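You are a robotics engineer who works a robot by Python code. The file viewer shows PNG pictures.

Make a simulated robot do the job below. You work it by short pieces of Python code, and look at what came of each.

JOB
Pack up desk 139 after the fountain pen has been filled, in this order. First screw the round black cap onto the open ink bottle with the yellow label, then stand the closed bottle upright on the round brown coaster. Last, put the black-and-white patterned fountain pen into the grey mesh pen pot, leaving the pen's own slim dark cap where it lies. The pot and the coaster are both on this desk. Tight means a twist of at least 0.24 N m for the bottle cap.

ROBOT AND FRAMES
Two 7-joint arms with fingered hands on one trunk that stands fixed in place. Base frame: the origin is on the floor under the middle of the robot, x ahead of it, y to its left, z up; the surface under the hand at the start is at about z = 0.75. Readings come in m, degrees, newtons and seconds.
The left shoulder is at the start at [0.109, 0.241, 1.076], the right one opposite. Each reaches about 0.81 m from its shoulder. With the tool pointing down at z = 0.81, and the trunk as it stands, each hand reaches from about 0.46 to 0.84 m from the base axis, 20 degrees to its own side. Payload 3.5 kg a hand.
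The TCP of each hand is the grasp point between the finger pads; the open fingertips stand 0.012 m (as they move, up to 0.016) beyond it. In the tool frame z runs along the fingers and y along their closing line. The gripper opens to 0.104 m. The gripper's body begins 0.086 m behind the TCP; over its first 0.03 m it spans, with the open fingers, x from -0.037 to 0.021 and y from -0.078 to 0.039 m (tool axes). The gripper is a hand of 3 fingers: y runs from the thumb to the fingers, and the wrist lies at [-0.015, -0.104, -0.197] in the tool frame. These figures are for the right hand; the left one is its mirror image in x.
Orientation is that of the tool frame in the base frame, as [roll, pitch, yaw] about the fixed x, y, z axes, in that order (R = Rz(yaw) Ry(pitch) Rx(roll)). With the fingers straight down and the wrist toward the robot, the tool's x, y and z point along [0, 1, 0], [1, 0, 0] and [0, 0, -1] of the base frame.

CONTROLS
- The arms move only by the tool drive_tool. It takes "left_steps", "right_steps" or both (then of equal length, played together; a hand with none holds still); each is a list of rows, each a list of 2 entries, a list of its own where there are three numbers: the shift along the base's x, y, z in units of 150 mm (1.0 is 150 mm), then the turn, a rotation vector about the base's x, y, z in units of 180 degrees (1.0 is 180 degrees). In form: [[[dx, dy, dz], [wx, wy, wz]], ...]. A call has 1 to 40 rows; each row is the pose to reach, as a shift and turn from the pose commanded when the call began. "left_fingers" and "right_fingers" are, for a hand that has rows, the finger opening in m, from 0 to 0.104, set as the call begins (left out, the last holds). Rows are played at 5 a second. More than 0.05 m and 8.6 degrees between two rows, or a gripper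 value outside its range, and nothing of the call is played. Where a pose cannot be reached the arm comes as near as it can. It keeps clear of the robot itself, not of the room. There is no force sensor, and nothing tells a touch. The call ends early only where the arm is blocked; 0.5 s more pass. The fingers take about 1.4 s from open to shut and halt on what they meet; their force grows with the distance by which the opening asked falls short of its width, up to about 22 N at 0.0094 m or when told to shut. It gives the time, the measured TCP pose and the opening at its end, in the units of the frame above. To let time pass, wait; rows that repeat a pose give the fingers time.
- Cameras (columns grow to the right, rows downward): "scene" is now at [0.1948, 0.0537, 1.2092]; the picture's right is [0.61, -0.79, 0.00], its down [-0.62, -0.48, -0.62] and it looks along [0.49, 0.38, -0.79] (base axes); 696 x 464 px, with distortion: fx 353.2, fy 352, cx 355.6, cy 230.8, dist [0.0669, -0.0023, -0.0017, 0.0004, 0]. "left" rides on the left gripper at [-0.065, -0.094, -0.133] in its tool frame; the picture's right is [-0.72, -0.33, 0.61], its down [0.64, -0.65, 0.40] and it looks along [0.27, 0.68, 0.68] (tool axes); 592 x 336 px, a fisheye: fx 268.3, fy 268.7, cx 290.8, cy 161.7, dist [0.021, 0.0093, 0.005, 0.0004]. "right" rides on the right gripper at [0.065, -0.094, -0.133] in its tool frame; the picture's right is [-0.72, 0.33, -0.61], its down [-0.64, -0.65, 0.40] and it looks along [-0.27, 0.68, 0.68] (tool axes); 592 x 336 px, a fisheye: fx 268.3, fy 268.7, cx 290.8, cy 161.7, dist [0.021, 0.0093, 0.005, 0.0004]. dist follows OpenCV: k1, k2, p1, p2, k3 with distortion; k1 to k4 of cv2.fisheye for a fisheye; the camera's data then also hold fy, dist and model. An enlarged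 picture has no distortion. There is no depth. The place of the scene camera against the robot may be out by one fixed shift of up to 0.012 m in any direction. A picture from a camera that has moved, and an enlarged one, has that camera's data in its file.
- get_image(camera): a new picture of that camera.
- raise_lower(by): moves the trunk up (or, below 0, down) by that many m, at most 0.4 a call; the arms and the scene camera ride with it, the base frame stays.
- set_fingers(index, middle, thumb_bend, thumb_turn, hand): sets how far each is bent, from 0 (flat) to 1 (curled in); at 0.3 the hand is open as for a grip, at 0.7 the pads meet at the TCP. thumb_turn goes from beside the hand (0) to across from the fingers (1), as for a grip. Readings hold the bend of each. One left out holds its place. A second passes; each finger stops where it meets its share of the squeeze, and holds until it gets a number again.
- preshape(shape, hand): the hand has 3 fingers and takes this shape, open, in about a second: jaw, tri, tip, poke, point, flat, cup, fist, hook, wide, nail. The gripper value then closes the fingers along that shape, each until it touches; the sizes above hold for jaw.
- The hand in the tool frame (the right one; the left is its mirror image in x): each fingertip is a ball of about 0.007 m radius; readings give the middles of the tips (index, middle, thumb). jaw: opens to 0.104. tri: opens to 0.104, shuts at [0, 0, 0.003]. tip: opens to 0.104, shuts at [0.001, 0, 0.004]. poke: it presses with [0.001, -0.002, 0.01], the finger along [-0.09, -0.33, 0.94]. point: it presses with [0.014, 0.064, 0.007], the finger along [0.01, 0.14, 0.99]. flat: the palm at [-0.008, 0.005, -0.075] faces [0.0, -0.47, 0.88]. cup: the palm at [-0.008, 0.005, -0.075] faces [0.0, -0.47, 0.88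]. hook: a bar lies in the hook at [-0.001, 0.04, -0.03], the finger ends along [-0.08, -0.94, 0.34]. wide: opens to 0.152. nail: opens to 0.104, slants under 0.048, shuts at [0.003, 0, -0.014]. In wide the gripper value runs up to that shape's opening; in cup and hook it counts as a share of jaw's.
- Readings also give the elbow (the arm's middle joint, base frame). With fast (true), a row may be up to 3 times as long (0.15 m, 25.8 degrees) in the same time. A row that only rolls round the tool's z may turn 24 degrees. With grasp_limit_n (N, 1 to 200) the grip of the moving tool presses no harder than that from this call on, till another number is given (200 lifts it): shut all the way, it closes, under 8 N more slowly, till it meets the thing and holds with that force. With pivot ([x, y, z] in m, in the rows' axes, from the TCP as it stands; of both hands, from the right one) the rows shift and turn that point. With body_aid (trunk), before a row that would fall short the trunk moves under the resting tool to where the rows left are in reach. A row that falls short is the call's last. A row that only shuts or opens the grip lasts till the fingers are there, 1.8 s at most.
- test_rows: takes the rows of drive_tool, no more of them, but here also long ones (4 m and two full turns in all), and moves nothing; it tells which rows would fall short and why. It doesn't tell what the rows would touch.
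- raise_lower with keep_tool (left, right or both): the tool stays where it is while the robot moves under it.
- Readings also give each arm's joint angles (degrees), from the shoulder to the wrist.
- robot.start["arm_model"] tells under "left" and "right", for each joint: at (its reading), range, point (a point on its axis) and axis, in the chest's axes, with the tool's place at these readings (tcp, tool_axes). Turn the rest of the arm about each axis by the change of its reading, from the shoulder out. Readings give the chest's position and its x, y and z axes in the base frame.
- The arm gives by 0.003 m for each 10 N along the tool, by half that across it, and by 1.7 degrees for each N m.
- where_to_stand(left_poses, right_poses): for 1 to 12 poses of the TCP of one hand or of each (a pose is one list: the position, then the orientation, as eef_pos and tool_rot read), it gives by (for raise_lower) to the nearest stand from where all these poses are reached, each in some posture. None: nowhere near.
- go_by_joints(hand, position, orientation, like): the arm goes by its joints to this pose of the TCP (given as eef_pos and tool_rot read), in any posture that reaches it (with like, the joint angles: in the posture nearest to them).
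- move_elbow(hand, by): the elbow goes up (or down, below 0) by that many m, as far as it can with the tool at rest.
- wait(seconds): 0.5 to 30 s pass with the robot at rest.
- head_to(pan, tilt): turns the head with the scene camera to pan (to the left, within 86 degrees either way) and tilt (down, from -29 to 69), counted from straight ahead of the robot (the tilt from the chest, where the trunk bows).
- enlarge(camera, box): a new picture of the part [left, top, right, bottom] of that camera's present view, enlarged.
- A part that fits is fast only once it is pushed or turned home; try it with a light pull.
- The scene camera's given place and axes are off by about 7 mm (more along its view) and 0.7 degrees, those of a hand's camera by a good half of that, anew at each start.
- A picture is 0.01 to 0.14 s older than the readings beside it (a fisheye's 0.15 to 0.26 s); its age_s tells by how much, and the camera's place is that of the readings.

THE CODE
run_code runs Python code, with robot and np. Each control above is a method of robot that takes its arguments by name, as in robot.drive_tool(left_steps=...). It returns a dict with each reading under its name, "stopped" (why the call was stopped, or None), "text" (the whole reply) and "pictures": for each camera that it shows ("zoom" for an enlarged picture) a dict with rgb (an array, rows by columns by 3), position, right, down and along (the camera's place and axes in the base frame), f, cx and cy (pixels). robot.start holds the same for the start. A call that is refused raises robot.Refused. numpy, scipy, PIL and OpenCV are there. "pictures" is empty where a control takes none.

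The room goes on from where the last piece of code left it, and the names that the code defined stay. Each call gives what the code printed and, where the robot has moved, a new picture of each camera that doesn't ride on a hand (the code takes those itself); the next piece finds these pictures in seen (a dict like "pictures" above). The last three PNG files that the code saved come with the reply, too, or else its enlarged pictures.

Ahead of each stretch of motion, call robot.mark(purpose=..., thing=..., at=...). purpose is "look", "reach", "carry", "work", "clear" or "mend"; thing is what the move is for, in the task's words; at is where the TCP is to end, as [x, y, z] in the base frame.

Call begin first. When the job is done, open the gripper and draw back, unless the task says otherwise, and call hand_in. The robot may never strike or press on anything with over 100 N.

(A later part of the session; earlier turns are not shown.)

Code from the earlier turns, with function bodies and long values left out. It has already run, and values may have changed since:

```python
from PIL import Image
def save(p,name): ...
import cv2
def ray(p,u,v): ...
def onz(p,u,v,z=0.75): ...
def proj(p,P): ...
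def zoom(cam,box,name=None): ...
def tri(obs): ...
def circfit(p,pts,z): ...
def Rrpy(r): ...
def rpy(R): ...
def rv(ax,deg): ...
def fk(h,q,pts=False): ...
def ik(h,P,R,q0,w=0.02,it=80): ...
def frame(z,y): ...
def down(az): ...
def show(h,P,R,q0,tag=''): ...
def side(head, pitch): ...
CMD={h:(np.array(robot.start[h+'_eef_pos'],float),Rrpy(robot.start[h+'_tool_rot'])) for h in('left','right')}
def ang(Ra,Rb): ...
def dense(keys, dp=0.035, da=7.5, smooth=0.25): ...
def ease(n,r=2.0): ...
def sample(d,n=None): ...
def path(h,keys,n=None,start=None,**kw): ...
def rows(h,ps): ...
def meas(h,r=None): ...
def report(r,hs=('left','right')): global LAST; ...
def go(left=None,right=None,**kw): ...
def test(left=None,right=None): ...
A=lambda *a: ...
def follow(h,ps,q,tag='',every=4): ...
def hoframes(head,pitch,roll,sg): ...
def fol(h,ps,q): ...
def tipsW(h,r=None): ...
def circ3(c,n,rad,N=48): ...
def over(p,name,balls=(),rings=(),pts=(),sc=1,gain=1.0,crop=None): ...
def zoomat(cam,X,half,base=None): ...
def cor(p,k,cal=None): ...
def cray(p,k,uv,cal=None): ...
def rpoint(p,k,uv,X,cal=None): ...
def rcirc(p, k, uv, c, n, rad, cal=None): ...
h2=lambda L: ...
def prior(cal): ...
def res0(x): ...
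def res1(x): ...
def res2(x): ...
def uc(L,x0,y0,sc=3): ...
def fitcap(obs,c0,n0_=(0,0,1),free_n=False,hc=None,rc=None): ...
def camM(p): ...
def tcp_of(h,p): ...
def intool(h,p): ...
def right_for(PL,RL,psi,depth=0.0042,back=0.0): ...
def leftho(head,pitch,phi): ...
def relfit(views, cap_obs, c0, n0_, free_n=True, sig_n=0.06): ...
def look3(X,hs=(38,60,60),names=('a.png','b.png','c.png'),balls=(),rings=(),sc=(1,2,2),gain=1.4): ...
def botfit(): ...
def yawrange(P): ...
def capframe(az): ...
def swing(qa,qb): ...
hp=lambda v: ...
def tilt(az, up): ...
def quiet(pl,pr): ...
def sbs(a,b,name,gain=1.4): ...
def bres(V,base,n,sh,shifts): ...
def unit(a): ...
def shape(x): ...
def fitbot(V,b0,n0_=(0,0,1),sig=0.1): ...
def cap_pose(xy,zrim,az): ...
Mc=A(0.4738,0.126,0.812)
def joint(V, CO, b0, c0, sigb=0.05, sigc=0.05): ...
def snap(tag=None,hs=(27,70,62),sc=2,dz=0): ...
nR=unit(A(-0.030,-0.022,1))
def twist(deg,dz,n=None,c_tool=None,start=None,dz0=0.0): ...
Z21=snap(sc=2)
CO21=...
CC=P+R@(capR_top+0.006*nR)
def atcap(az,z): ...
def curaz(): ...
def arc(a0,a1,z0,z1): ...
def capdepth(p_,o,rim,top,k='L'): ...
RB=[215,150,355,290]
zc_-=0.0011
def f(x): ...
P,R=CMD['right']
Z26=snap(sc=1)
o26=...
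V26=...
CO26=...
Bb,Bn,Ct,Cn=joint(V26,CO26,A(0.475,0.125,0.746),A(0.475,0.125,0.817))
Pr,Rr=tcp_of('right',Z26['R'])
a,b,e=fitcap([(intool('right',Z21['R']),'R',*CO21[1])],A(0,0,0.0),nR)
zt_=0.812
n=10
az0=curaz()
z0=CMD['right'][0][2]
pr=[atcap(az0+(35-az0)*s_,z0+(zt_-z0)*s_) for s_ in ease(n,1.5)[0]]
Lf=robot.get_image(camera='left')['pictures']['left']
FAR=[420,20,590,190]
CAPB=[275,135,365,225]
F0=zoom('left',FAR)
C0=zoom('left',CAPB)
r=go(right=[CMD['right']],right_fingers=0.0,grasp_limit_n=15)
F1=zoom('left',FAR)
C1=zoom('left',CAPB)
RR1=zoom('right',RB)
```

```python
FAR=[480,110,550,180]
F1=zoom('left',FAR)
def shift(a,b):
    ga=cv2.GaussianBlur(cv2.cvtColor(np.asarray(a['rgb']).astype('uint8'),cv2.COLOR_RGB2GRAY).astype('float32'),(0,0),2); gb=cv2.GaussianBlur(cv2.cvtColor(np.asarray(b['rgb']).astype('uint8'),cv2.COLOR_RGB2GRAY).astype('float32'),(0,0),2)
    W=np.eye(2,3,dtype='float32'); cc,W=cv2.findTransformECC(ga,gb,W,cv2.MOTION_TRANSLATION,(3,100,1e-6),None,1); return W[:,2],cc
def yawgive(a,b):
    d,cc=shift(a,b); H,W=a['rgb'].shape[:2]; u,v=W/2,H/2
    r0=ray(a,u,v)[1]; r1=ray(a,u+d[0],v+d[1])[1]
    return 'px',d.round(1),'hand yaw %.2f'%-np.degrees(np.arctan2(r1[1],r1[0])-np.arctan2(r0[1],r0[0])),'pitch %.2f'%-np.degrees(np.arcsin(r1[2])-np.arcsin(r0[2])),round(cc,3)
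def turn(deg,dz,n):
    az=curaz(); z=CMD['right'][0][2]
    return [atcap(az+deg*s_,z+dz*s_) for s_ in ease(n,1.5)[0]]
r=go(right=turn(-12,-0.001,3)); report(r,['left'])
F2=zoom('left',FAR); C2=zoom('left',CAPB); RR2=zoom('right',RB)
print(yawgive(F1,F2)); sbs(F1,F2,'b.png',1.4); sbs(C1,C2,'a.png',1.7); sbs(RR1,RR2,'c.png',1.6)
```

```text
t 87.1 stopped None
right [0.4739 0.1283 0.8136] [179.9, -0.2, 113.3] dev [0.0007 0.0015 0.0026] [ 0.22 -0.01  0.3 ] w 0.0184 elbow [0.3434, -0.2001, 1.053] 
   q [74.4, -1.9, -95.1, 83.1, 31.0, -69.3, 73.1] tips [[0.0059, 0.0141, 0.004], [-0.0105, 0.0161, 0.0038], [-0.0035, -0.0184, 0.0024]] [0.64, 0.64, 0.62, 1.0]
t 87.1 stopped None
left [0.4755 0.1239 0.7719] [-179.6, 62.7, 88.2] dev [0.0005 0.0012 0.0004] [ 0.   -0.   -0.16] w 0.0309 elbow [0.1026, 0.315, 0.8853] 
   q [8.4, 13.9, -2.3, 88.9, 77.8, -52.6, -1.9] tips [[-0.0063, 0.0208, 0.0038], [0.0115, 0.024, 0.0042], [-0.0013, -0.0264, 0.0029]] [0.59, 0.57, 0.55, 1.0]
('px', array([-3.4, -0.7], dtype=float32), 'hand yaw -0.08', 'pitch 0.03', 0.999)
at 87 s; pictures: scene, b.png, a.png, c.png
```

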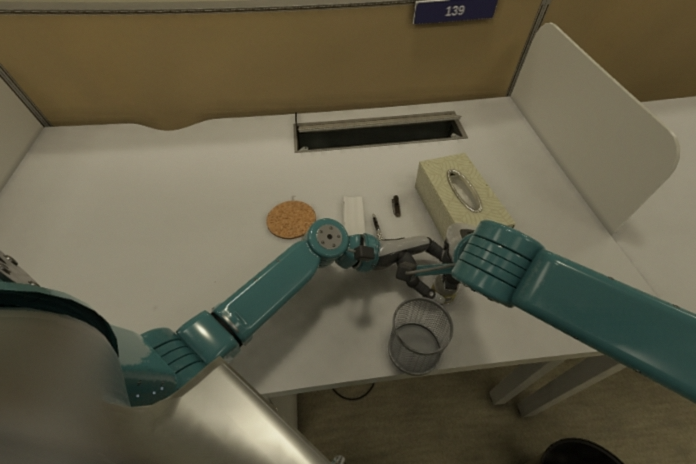

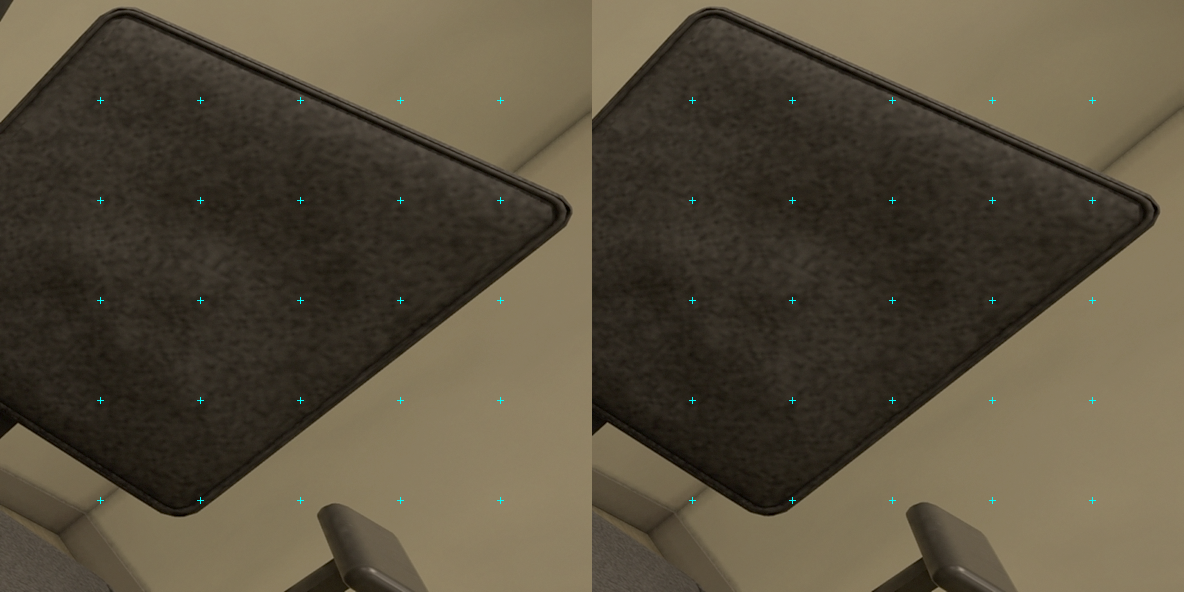

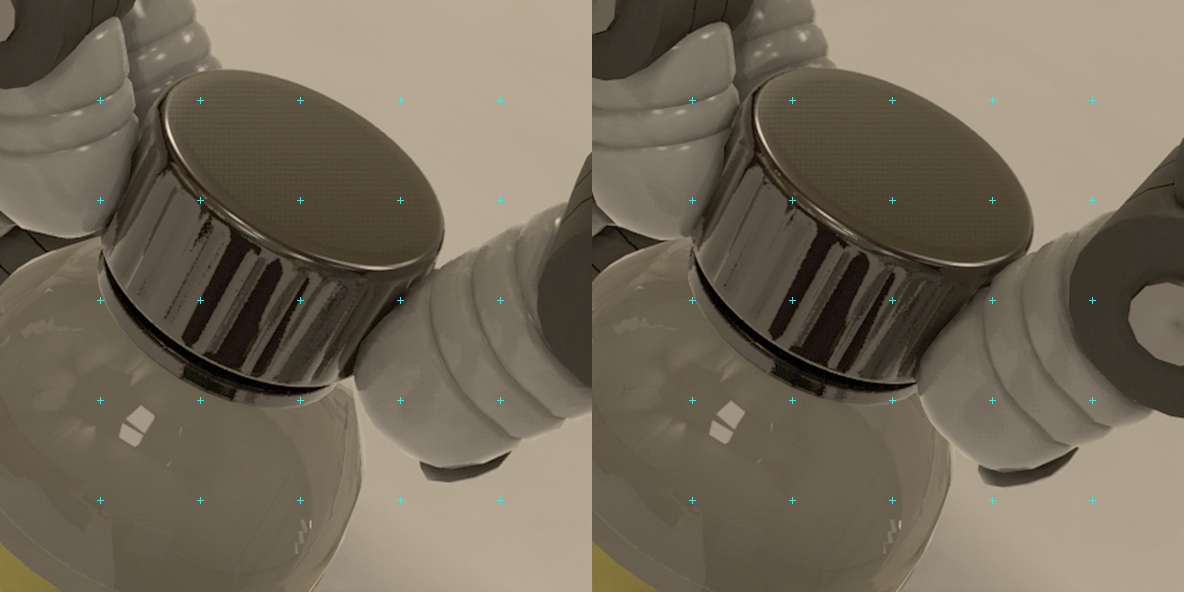

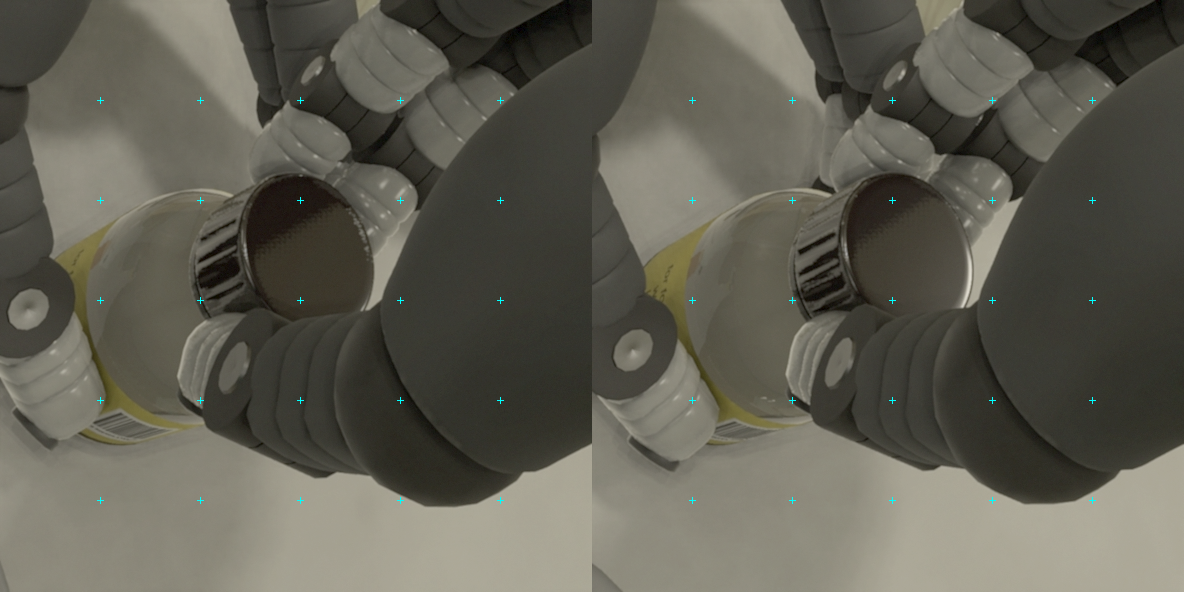

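```python
r=go(right=turn(-8,0,2)); report(r,['left'])
F3=zoom('left',FAR); C3=zoom('left',CAPB); RR3=zoom('right',RB)
print(yawgive(F1,F3)); sbs(C2,C3,'a.png',1.7); sbs(RR2,RR3,'c.png',1.6)
```

```text
t 88.0 stopped None
right [0.4742 0.1287 0.8131] [179.7, 0.0, 105.3] dev [0.0008 0.0018 0.0021] [ 0.08 -0.29  0.3 ] w 0.0186 elbow [0.3344, -0.1913, 1.0345] 
   q [70.2, -4.3, -90.9, 81.4, 25.8, -76.5, 76.6] tips [[0.007, 0.0135, 0.0032], [-0.0105, 0.0161, 0.0038], [-0.0035, -0.0191, 0.0037]] [0.64, 0.63, 0.62, 1.0]
t 88.0 stopped None
left [0.4754 0.1237 0.7719] [-179.4, 62.7, 88.1] dev [0.0004 0.001  0.0004] [ 0.01  0.09 -0.44] w 0.0311 elbow [0.1009, 0.3139, 0.8839] 
   q [8.5, 13.9, -2.3, 88.7, 77.9, -52.7, -2.1] tips [[-0.0063, 0.0208, 0.0038], [0.0115, 0.024, 0.0042], [-0.0003, -0.0244, 0.0028]] [0.59, 0.57, 0.55, 1.0]
('px', array([-10.1,  -3.8], dtype=float32), 'hand yaw -0.28', 'pitch 0.04', 0.998)
at 88 s; pictures: scene, a.png, c.png
```

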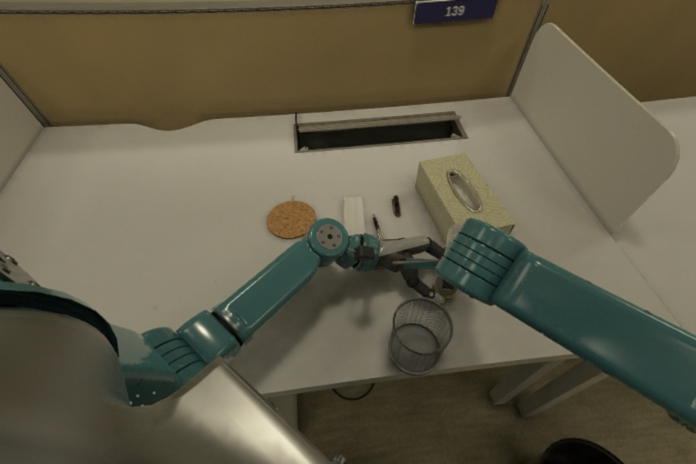

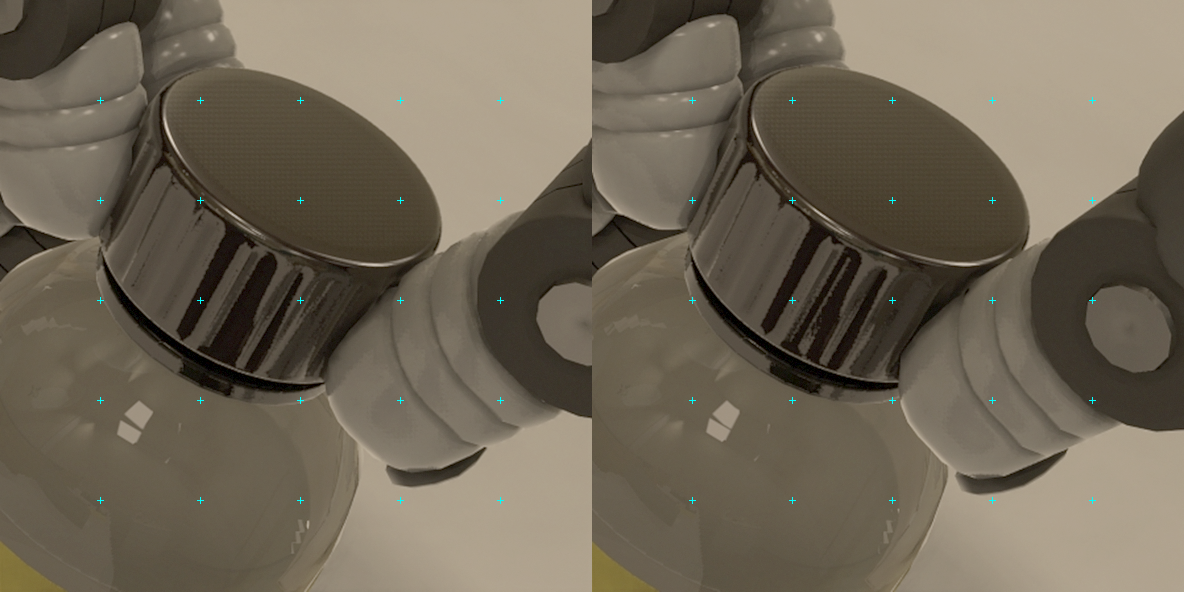

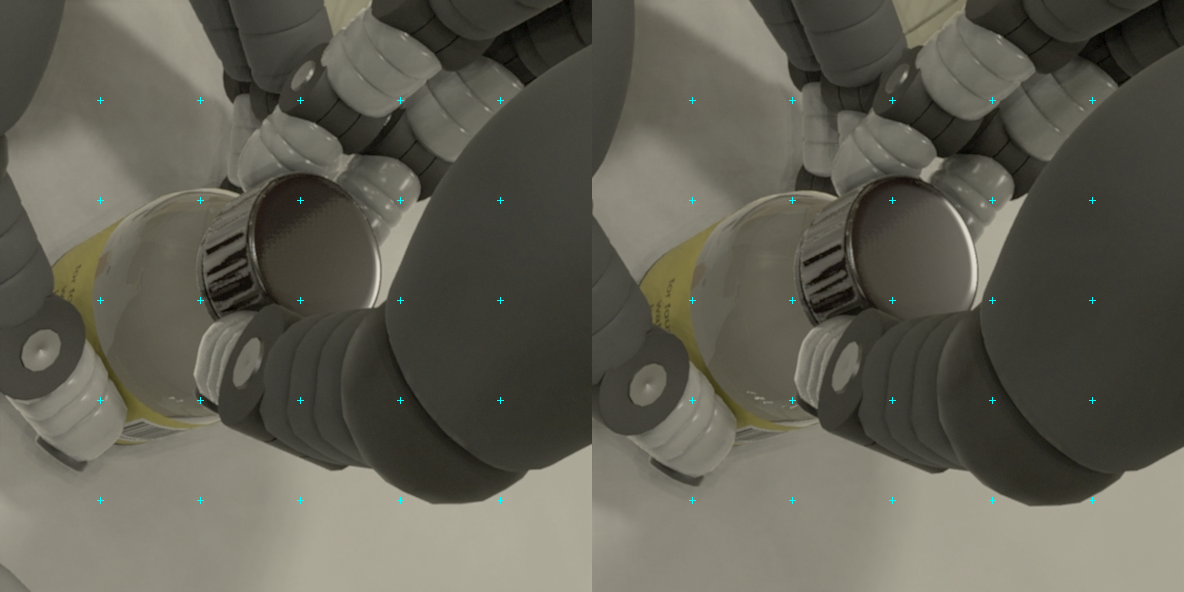

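```python
SB=[425,275,470,305]
Zs=zoomat('scene',Mc+A(0,0,-0.01),27)
sbs(Z26['S'],Zs,'a.png',1.6)
Zl=zoomat('left',Mc+A(0,0,-0.005),70); sbs(Z26['L'],Zl,'b.png',1.6)
print(Z26['S']['cx'],Zs['cx'],Z26['S']['cy'],Zs['cy'],Z26['L']['cx'],Zl['cx'],Z26['L']['cy'],Zl['cy'])
```

```text
-367.9 -367.9 -171.2 -171.2 185.4 194.0 241.5 232.8
at 88 s; pictures: a.png, b.png
```

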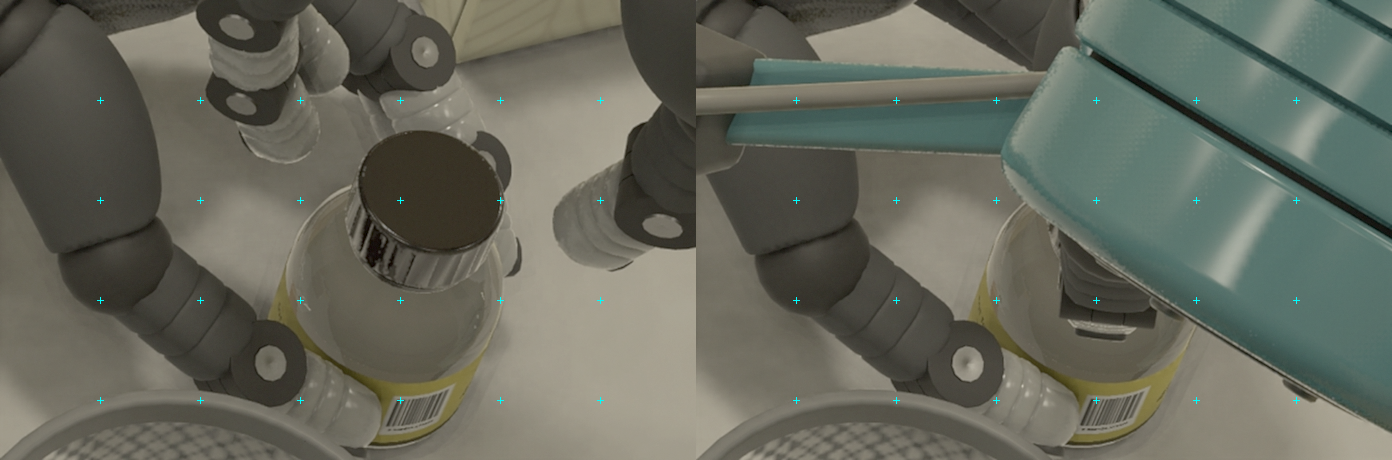

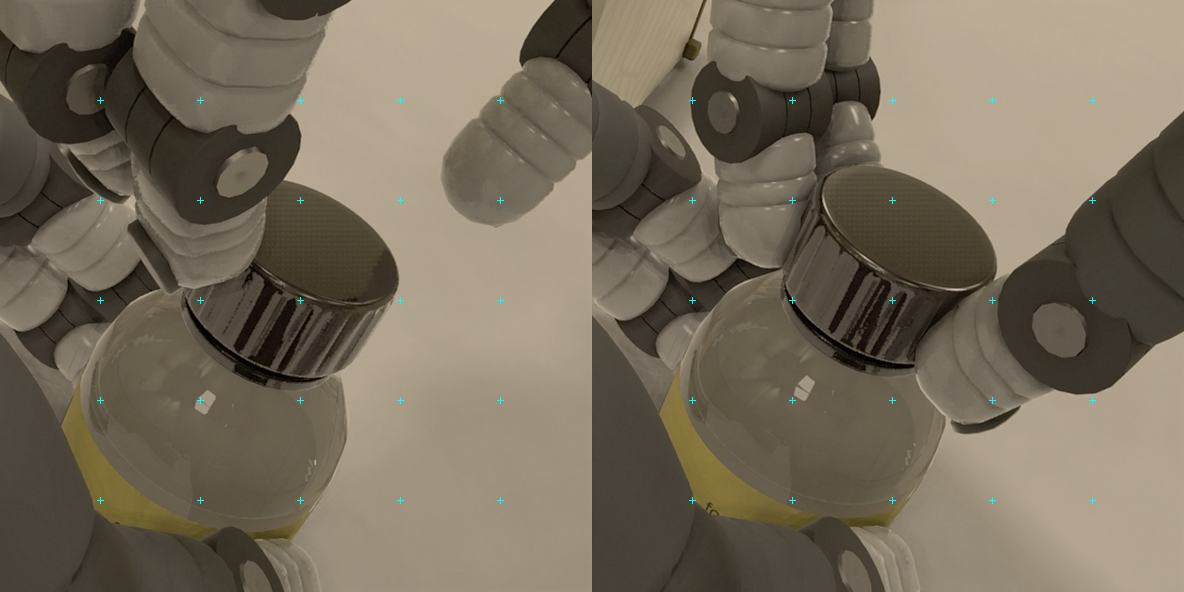

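```python
az=curaz(); z=CMD['right'][0][2]
pr=[]
for s_ in ease(4,1.5)[0]:
    CT=A(-0.0013+0.0015*s_,0,0); pr.append(atcap(az-9*s_,z))
r=go(right=pr,right_fingers=0.0,grasp_limit_n=200); report(r,['left'])
F4=zoom('left',FAR); C4=zoom('left',CAPB); RR4=zoom('right',RB)
print(yawgive(F1,F4)); sbs(C3,C4,'a.png',1.7); sbs(RR3,RR4,'c.png',1.6)
Zs4=zoomat('scene',Mc+A(0,0,-0.01),27); sbs(Zs,Zs4,'b.png',1.6)
```

```text
t 89.1 stopped None
right [0.4744 0.1277 0.8126] [179.9, -0.4, 96.7] dev [0.0006 0.0023 0.0016] [ 0.41 -0.06  0.7 ] w 0.0162 elbow [0.3295, -0.1782, 1.0324] 
   q [68.8, -6.7, -89.7, 79.4, 23.6, -82.1, 83.0] tips [[0.0078, 0.0127, 0.0042], [-0.0105, 0.0161, 0.0038], [-0.0009, -0.018, 0.0027]] [0.65, 0.63, 0.62, 1.0]
t 89.1 stopped None
left [0.4756 0.1229 0.7725] [-179.7, 62.7, 87.8] dev [0.0006 0.0002 0.001 ] [ 0.   -0.05 -0.48] w 0.0308 elbow [0.1009, 0.3139, 0.8839] 
   q [8.6, 13.9, -2.4, 88.7, 77.8, -52.7, -2.0] tips [[-0.0064, 0.0229, 0.0038], [0.0115, 0.024, 0.0042], [-0.0003, -0.0244, 0.0028]] [0.59, 0.57, 0.55, 1.0]
('px', array([-11.6,  -5. ], dtype=float32), 'hand yaw -0.34', 'pitch 0.03', 0.997)
at 89 s; pictures: scene, a.png, c.png, b.png
```

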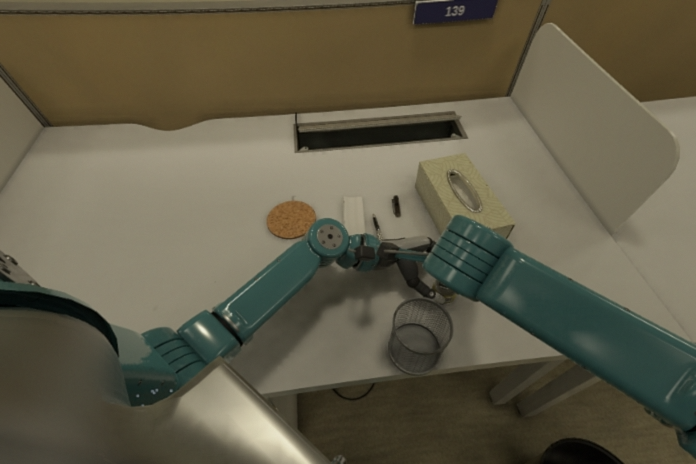

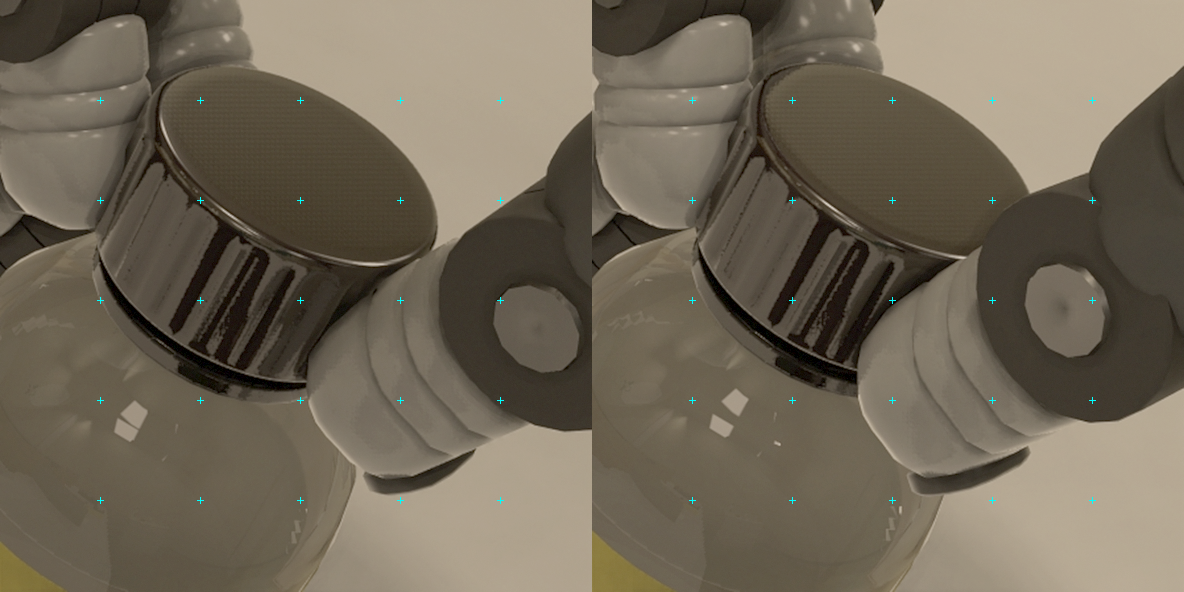

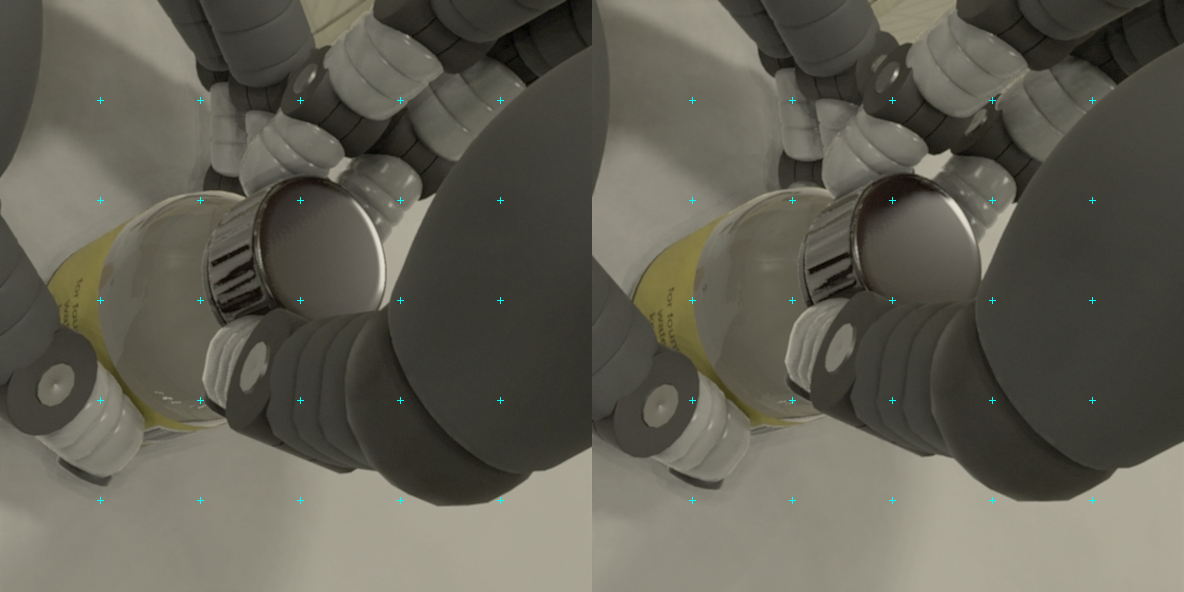

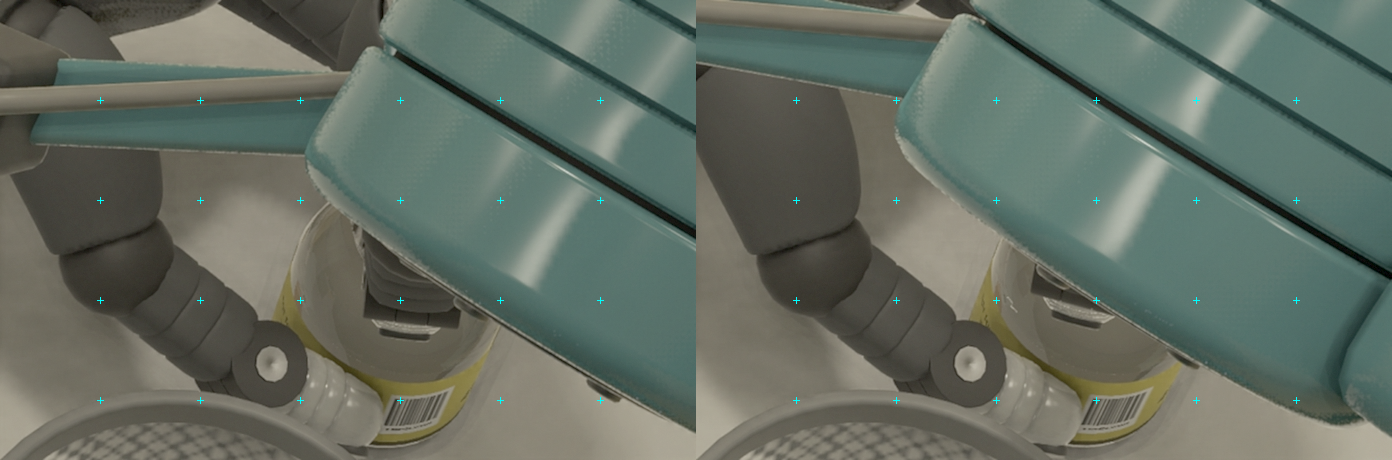

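```python
r=robot.wait(seconds=0.5); report(r)
F5=zoom('left',FAR); C5=zoom('left',CAPB); RR5=zoom('right',RB)
print(yawgive(F1,F5)); sbs(C4,C5,'a.png',1.7); sbs(RR4,RR5,'c.png',1.6)
```

```text
t 89.6 stopped None
left [0.4756 0.123  0.7725] [-179.7, 62.7, 87.8] dev [0.0006 0.0003 0.001 ] [ 0.   -0.05 -0.48] w 0.0309 elbow [0.1009, 0.3139, 0.8839] 
   q [8.6, 13.9, -2.4, 88.7, 77.8, -52.7, -2.0] tips [[-0.0064, 0.0229, 0.0038], [0.0115, 0.024, 0.0042], [-0.0003, -0.0244, 0.0028]] [0.59, 0.57, 0.55, 1.0]
right [0.4745 0.1277 0.8126] [179.8, -0.4, 96.7] dev [0.0007 0.0023 0.0016] [ 0.42 -0.15  0.7 ] w 0.0157 elbow [0.3295, -0.1782, 1.0324] 
   q [68.8, -6.7, -89.7, 79.4, 23.5, -82.2, 83.0] tips [[0.0078, 0.0127, 0.0042], [-0.0105, 0.0161, 0.0038], [-0.0008, -0.0179, 0.0032]] [0.65, 0.63, 0.62, 1.0]
('px', array([-11.4,  -5.9], dtype=float32), 'hand yaw -0.36', 'pitch 0.00', 0.997)
at 90 s; pictures: scene, a.png, c.png
```

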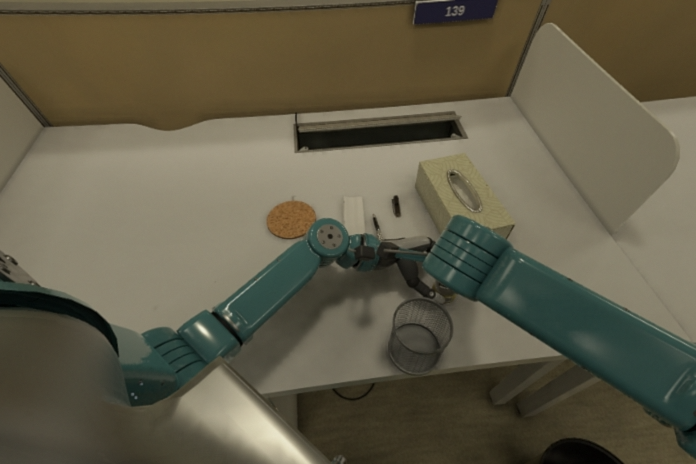

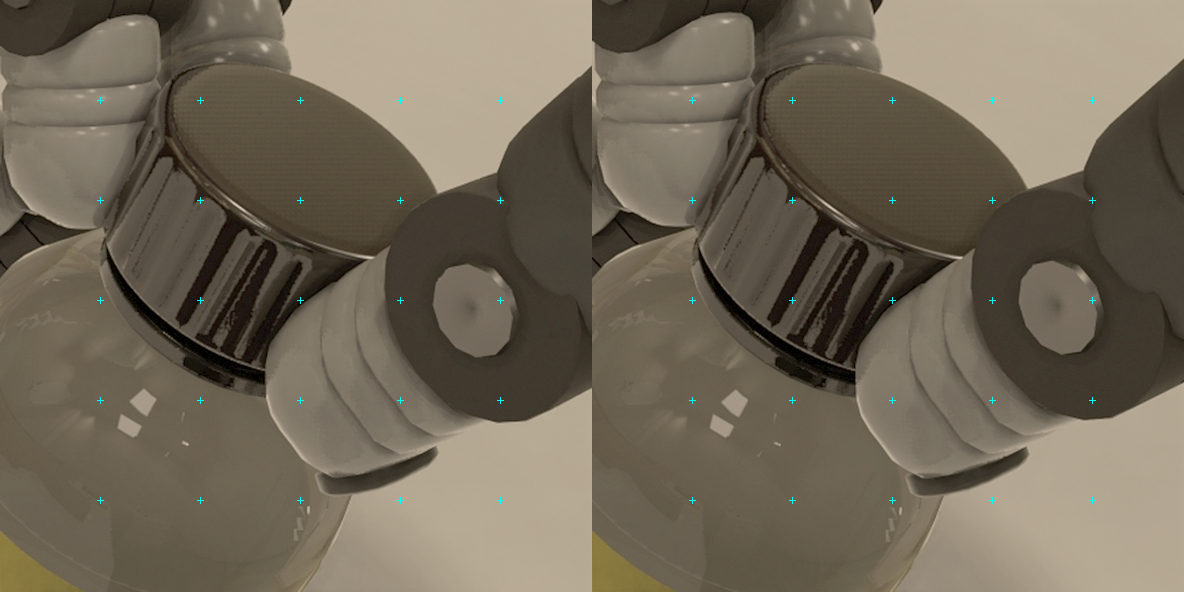

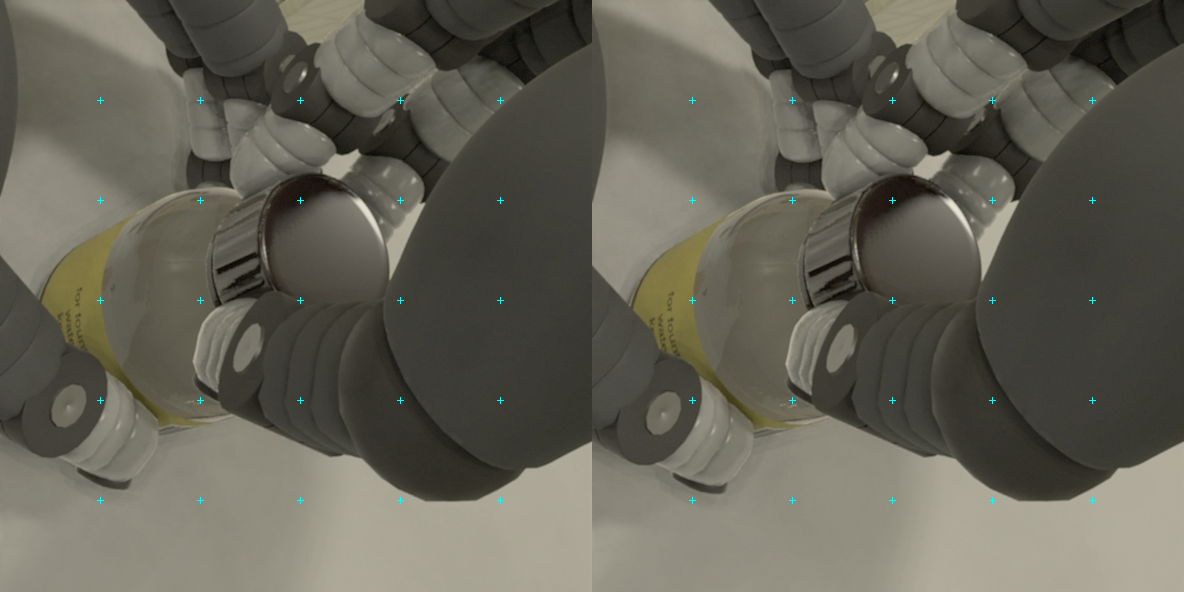

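```python
az=curaz(); z=CMD['right'][0][2]; c0=CT[0]
pr=[]
for s_ in ease(3,1.5)[0]:
    CT=A(c0+0.0015*s_,0,0); pr.append(atcap(az-7*s_,z))
r=go(right=pr); report(r,['left'])
F6=zoom('left',FAR); C6=zoom('left',CAPB); RR6=zoom('right',RB)
print(yawgive(F1,F6)); sbs(C5,C6,'a.png',1.7); sbs(RR5,RR6,'c.png',1.6)
Rf6=robot.get_image(camera='right')['pictures']['right']; Lf6=robot.get_image(camera='left')['pictures']['left']
Image.fromarray(np.concatenate([Lf6['rgb'],Rf6['rgb']],0)).resize((1184,1344),Image.LANCZOS).save('b.png')
```

```text
t 90.7 stopped None
right [0.4769 0.1244 0.8132] [179.8, 0.1, 89.0] dev [0.0032 0.0005 0.0022] [-0.1 -0.2  0. ] w 0.0106 elbow [0.3272, -0.161, 1.0284] 
   q [67.8, -9.2, -88.6, 76.4, 22.0, -87.0, 87.9] tips [[0.0069, 0.0053, 0.0018], [-0.0114, 0.0112, 0.0034], [0.0099, 0.0029, -0.0029]] [0.71, 0.68, 0.67, 0.98]
t 90.7 stopped None
left [0.4739 0.1205 0.7738] [179.7, 62.8, 87.3] dev [-0.0011 -0.0022  0.0023] [-0.11 -0.32 -0.44] w 0.031 elbow [0.097, 0.3098, 0.8844] 
   q [8.2, 13.7, -2.4, 89.2, 77.7, -52.4, -2.2] tips [[-0.0061, 0.0194, 0.0039], [0.0105, 0.0218, 0.0034], [-0.0017, -0.0283, 0.0026]] [0.61, 0.59, 0.55, 1.0]
('px', array([-16.8,  -3.7], dtype=float32), 'hand yaw -0.41', 'pitch 0.14', 0.994)
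at 91 s; pictures: scene, a.png, c.png, b.png
```

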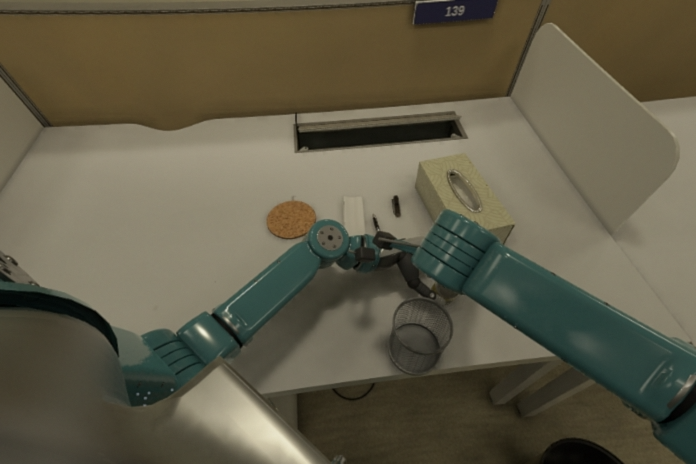

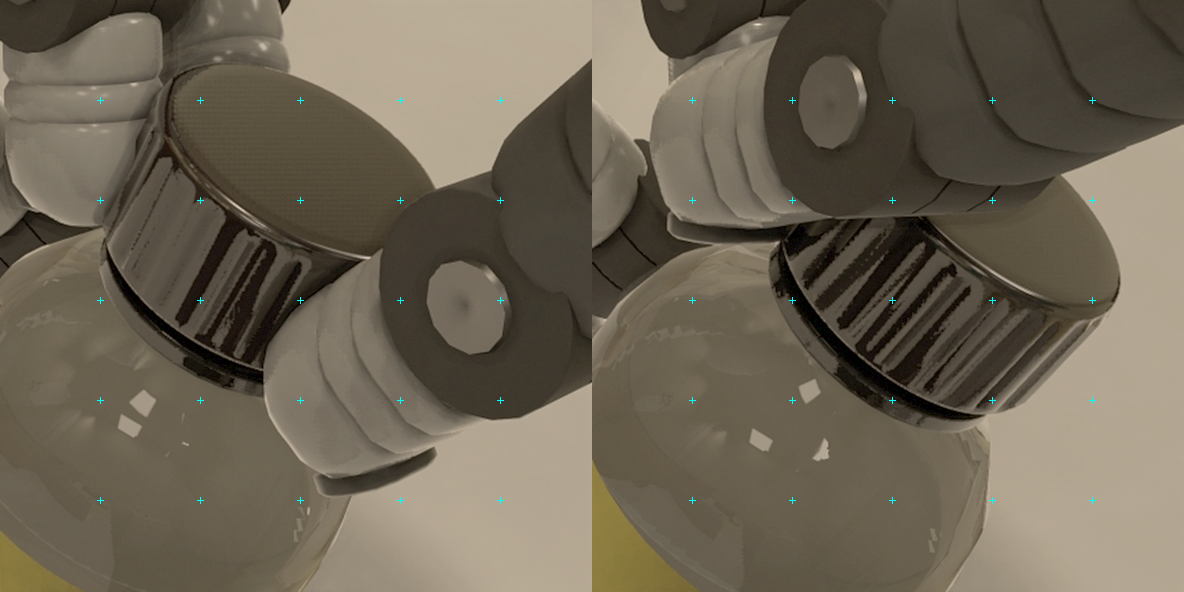

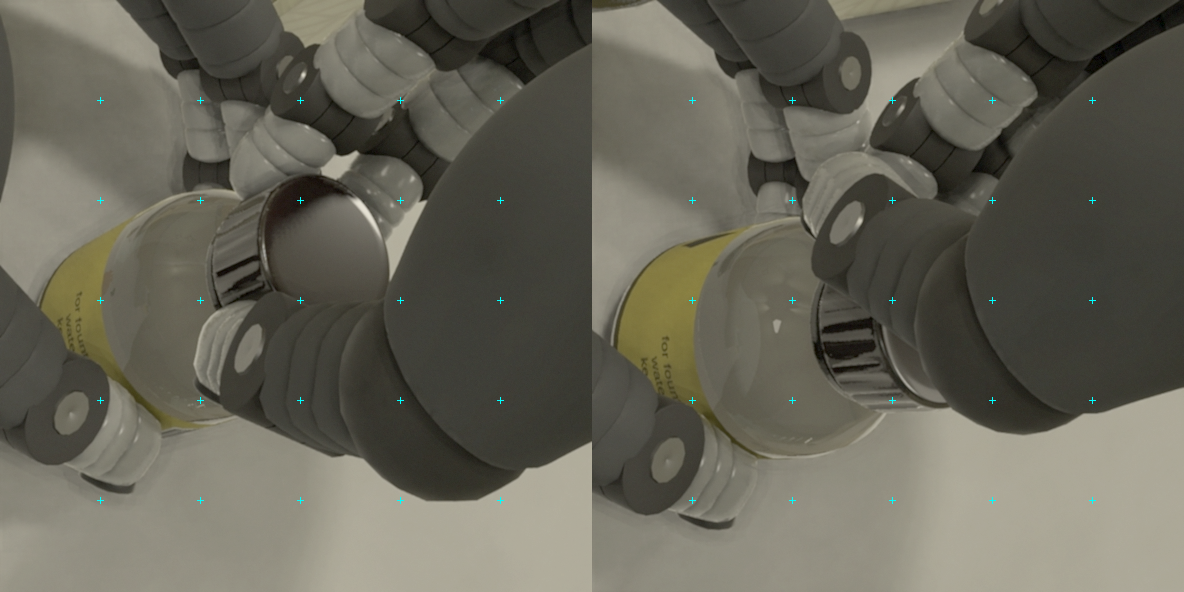

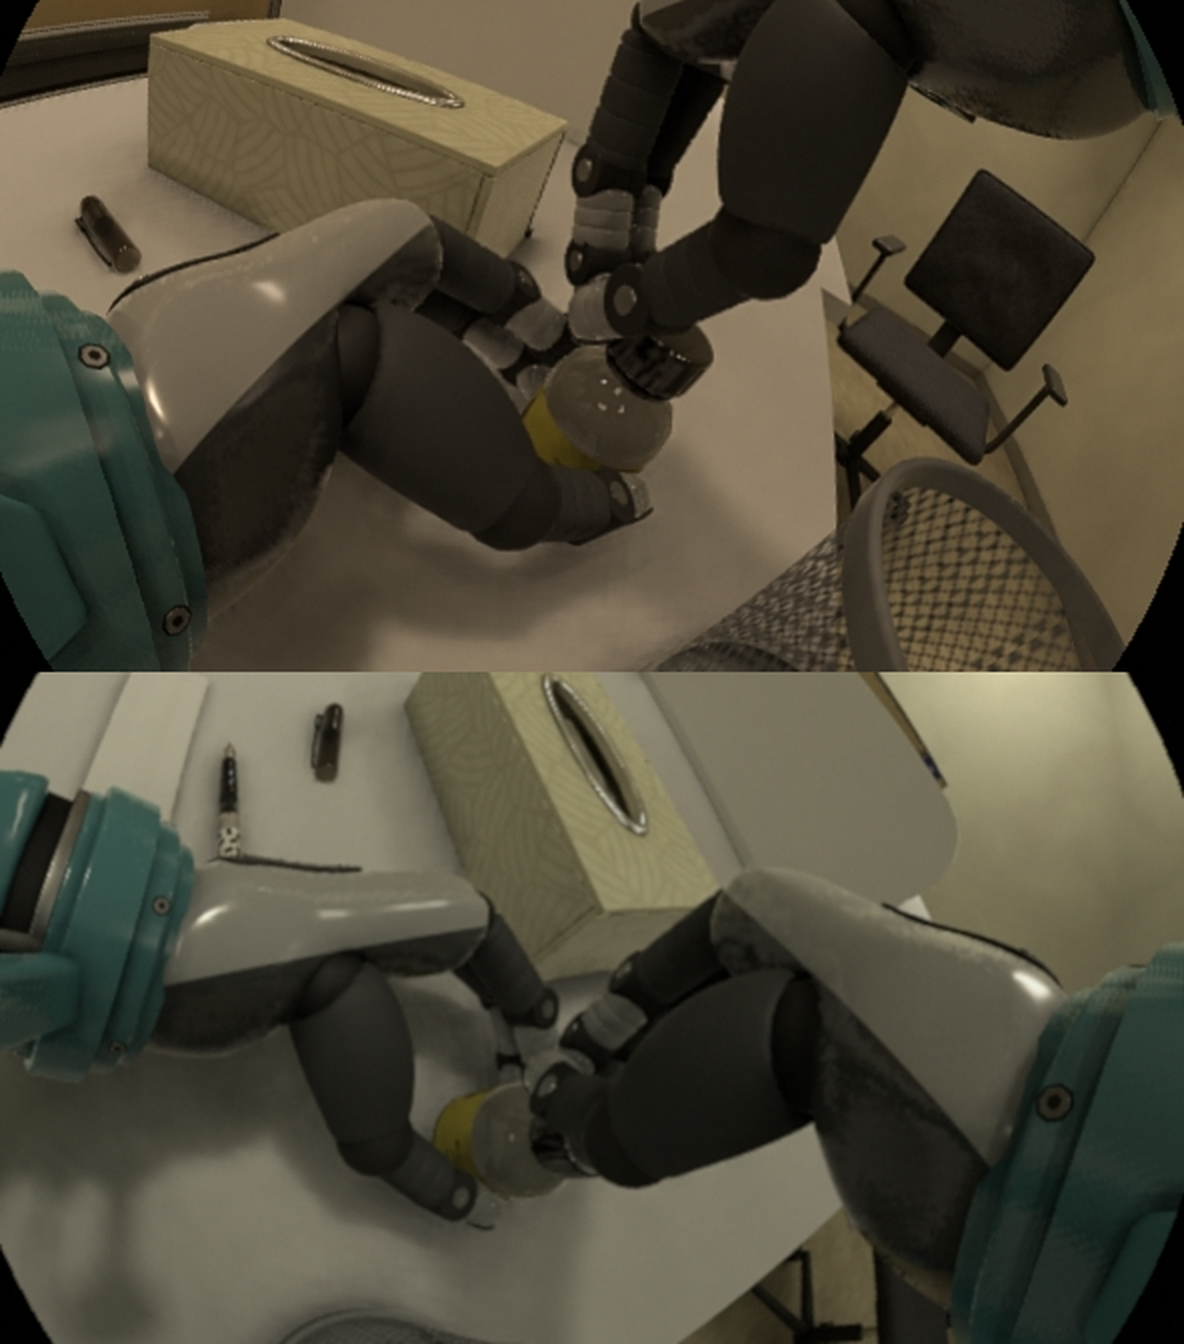

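```python
P,R=CMD['right']; CT=A(0.0007,0,0); zt_=0.8128
tgt=atcap(38,zt_)
robot.mark(purpose='mend',thing='round black cap (new grip after the thumb slid off)',at=tgt[0].round(4).tolist())
pr=[(P+0.004*R[:,0]+A(0,0,0.001),R),(P+0.007*R[:,0]+A(0,0,0.003),R)]
pr+=path('right',[(P+0.006*R[:,0]+A(0,0,0.005),rv([0,0,1],14)@R),tgt],start=pr[-1],da=7,smooth=0.1)
print(len(pr),quiet(None,pr))
r=go(right=pr,right_fingers=0.05); report(r,['left'])
F7=zoom('left',FAR); C7=zoom('left',CAPB); RR7=zoom('right',RB)
print(yawgive(F1,F7)); sbs(C0,C7,'a.png',1.7); sbs(RR1,RR7,'c.png',1.6)
Zs7=zoomat('scene',Mc+A(0,0,-0.01),27); sbs(Z26['S'],Zs7,'b.png',1.6)
```

```text
10 every row is in reach
t 93.1 stopped None
right [0.4745 0.126  0.8138] [-179.9, 0.0, 128.1] dev [0.0003 0.001  0.001 ] [-0.06  0.08  0.1 ] w 0.05 elbow [0.3435, -0.2209, 1.0442] 
   q [72.5, 1.9, -91.2, 84.0, 35.0, -61.1, 54.2] tips [[0.0052, 0.0316, 0.004], [-0.0106, 0.0319, 0.0041], [-0.0002, -0.0325, 0.0031]] [0.51, 0.51, 0.51, 1.0]
t 93.1 stopped None
left [0.4754 0.1222 0.7724] [-179.7, 62.7, 88.1] dev [ 0.0004 -0.0005  0.0009] [ 0.   -0.05 -0.18] w 0.0315 elbow [0.0984, 0.3117, 0.8847] 
   q [8.3, 13.9, -2.2, 88.9, 77.7, -52.5, -1.8] tips [[-0.0062, 0.0209, 0.0037], [0.0121, 0.024, 0.0044], [0.0, -0.0252, 0.0029]] [0.6, 0.58, 0.55, 1.0]
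('px', array([-0.4,  1.9], dtype=float32), 'hand yaw 0.04', 'pitch 0.06', 0.986)
at 93 s; pictures: scene, a.png, c.png, b.png
```

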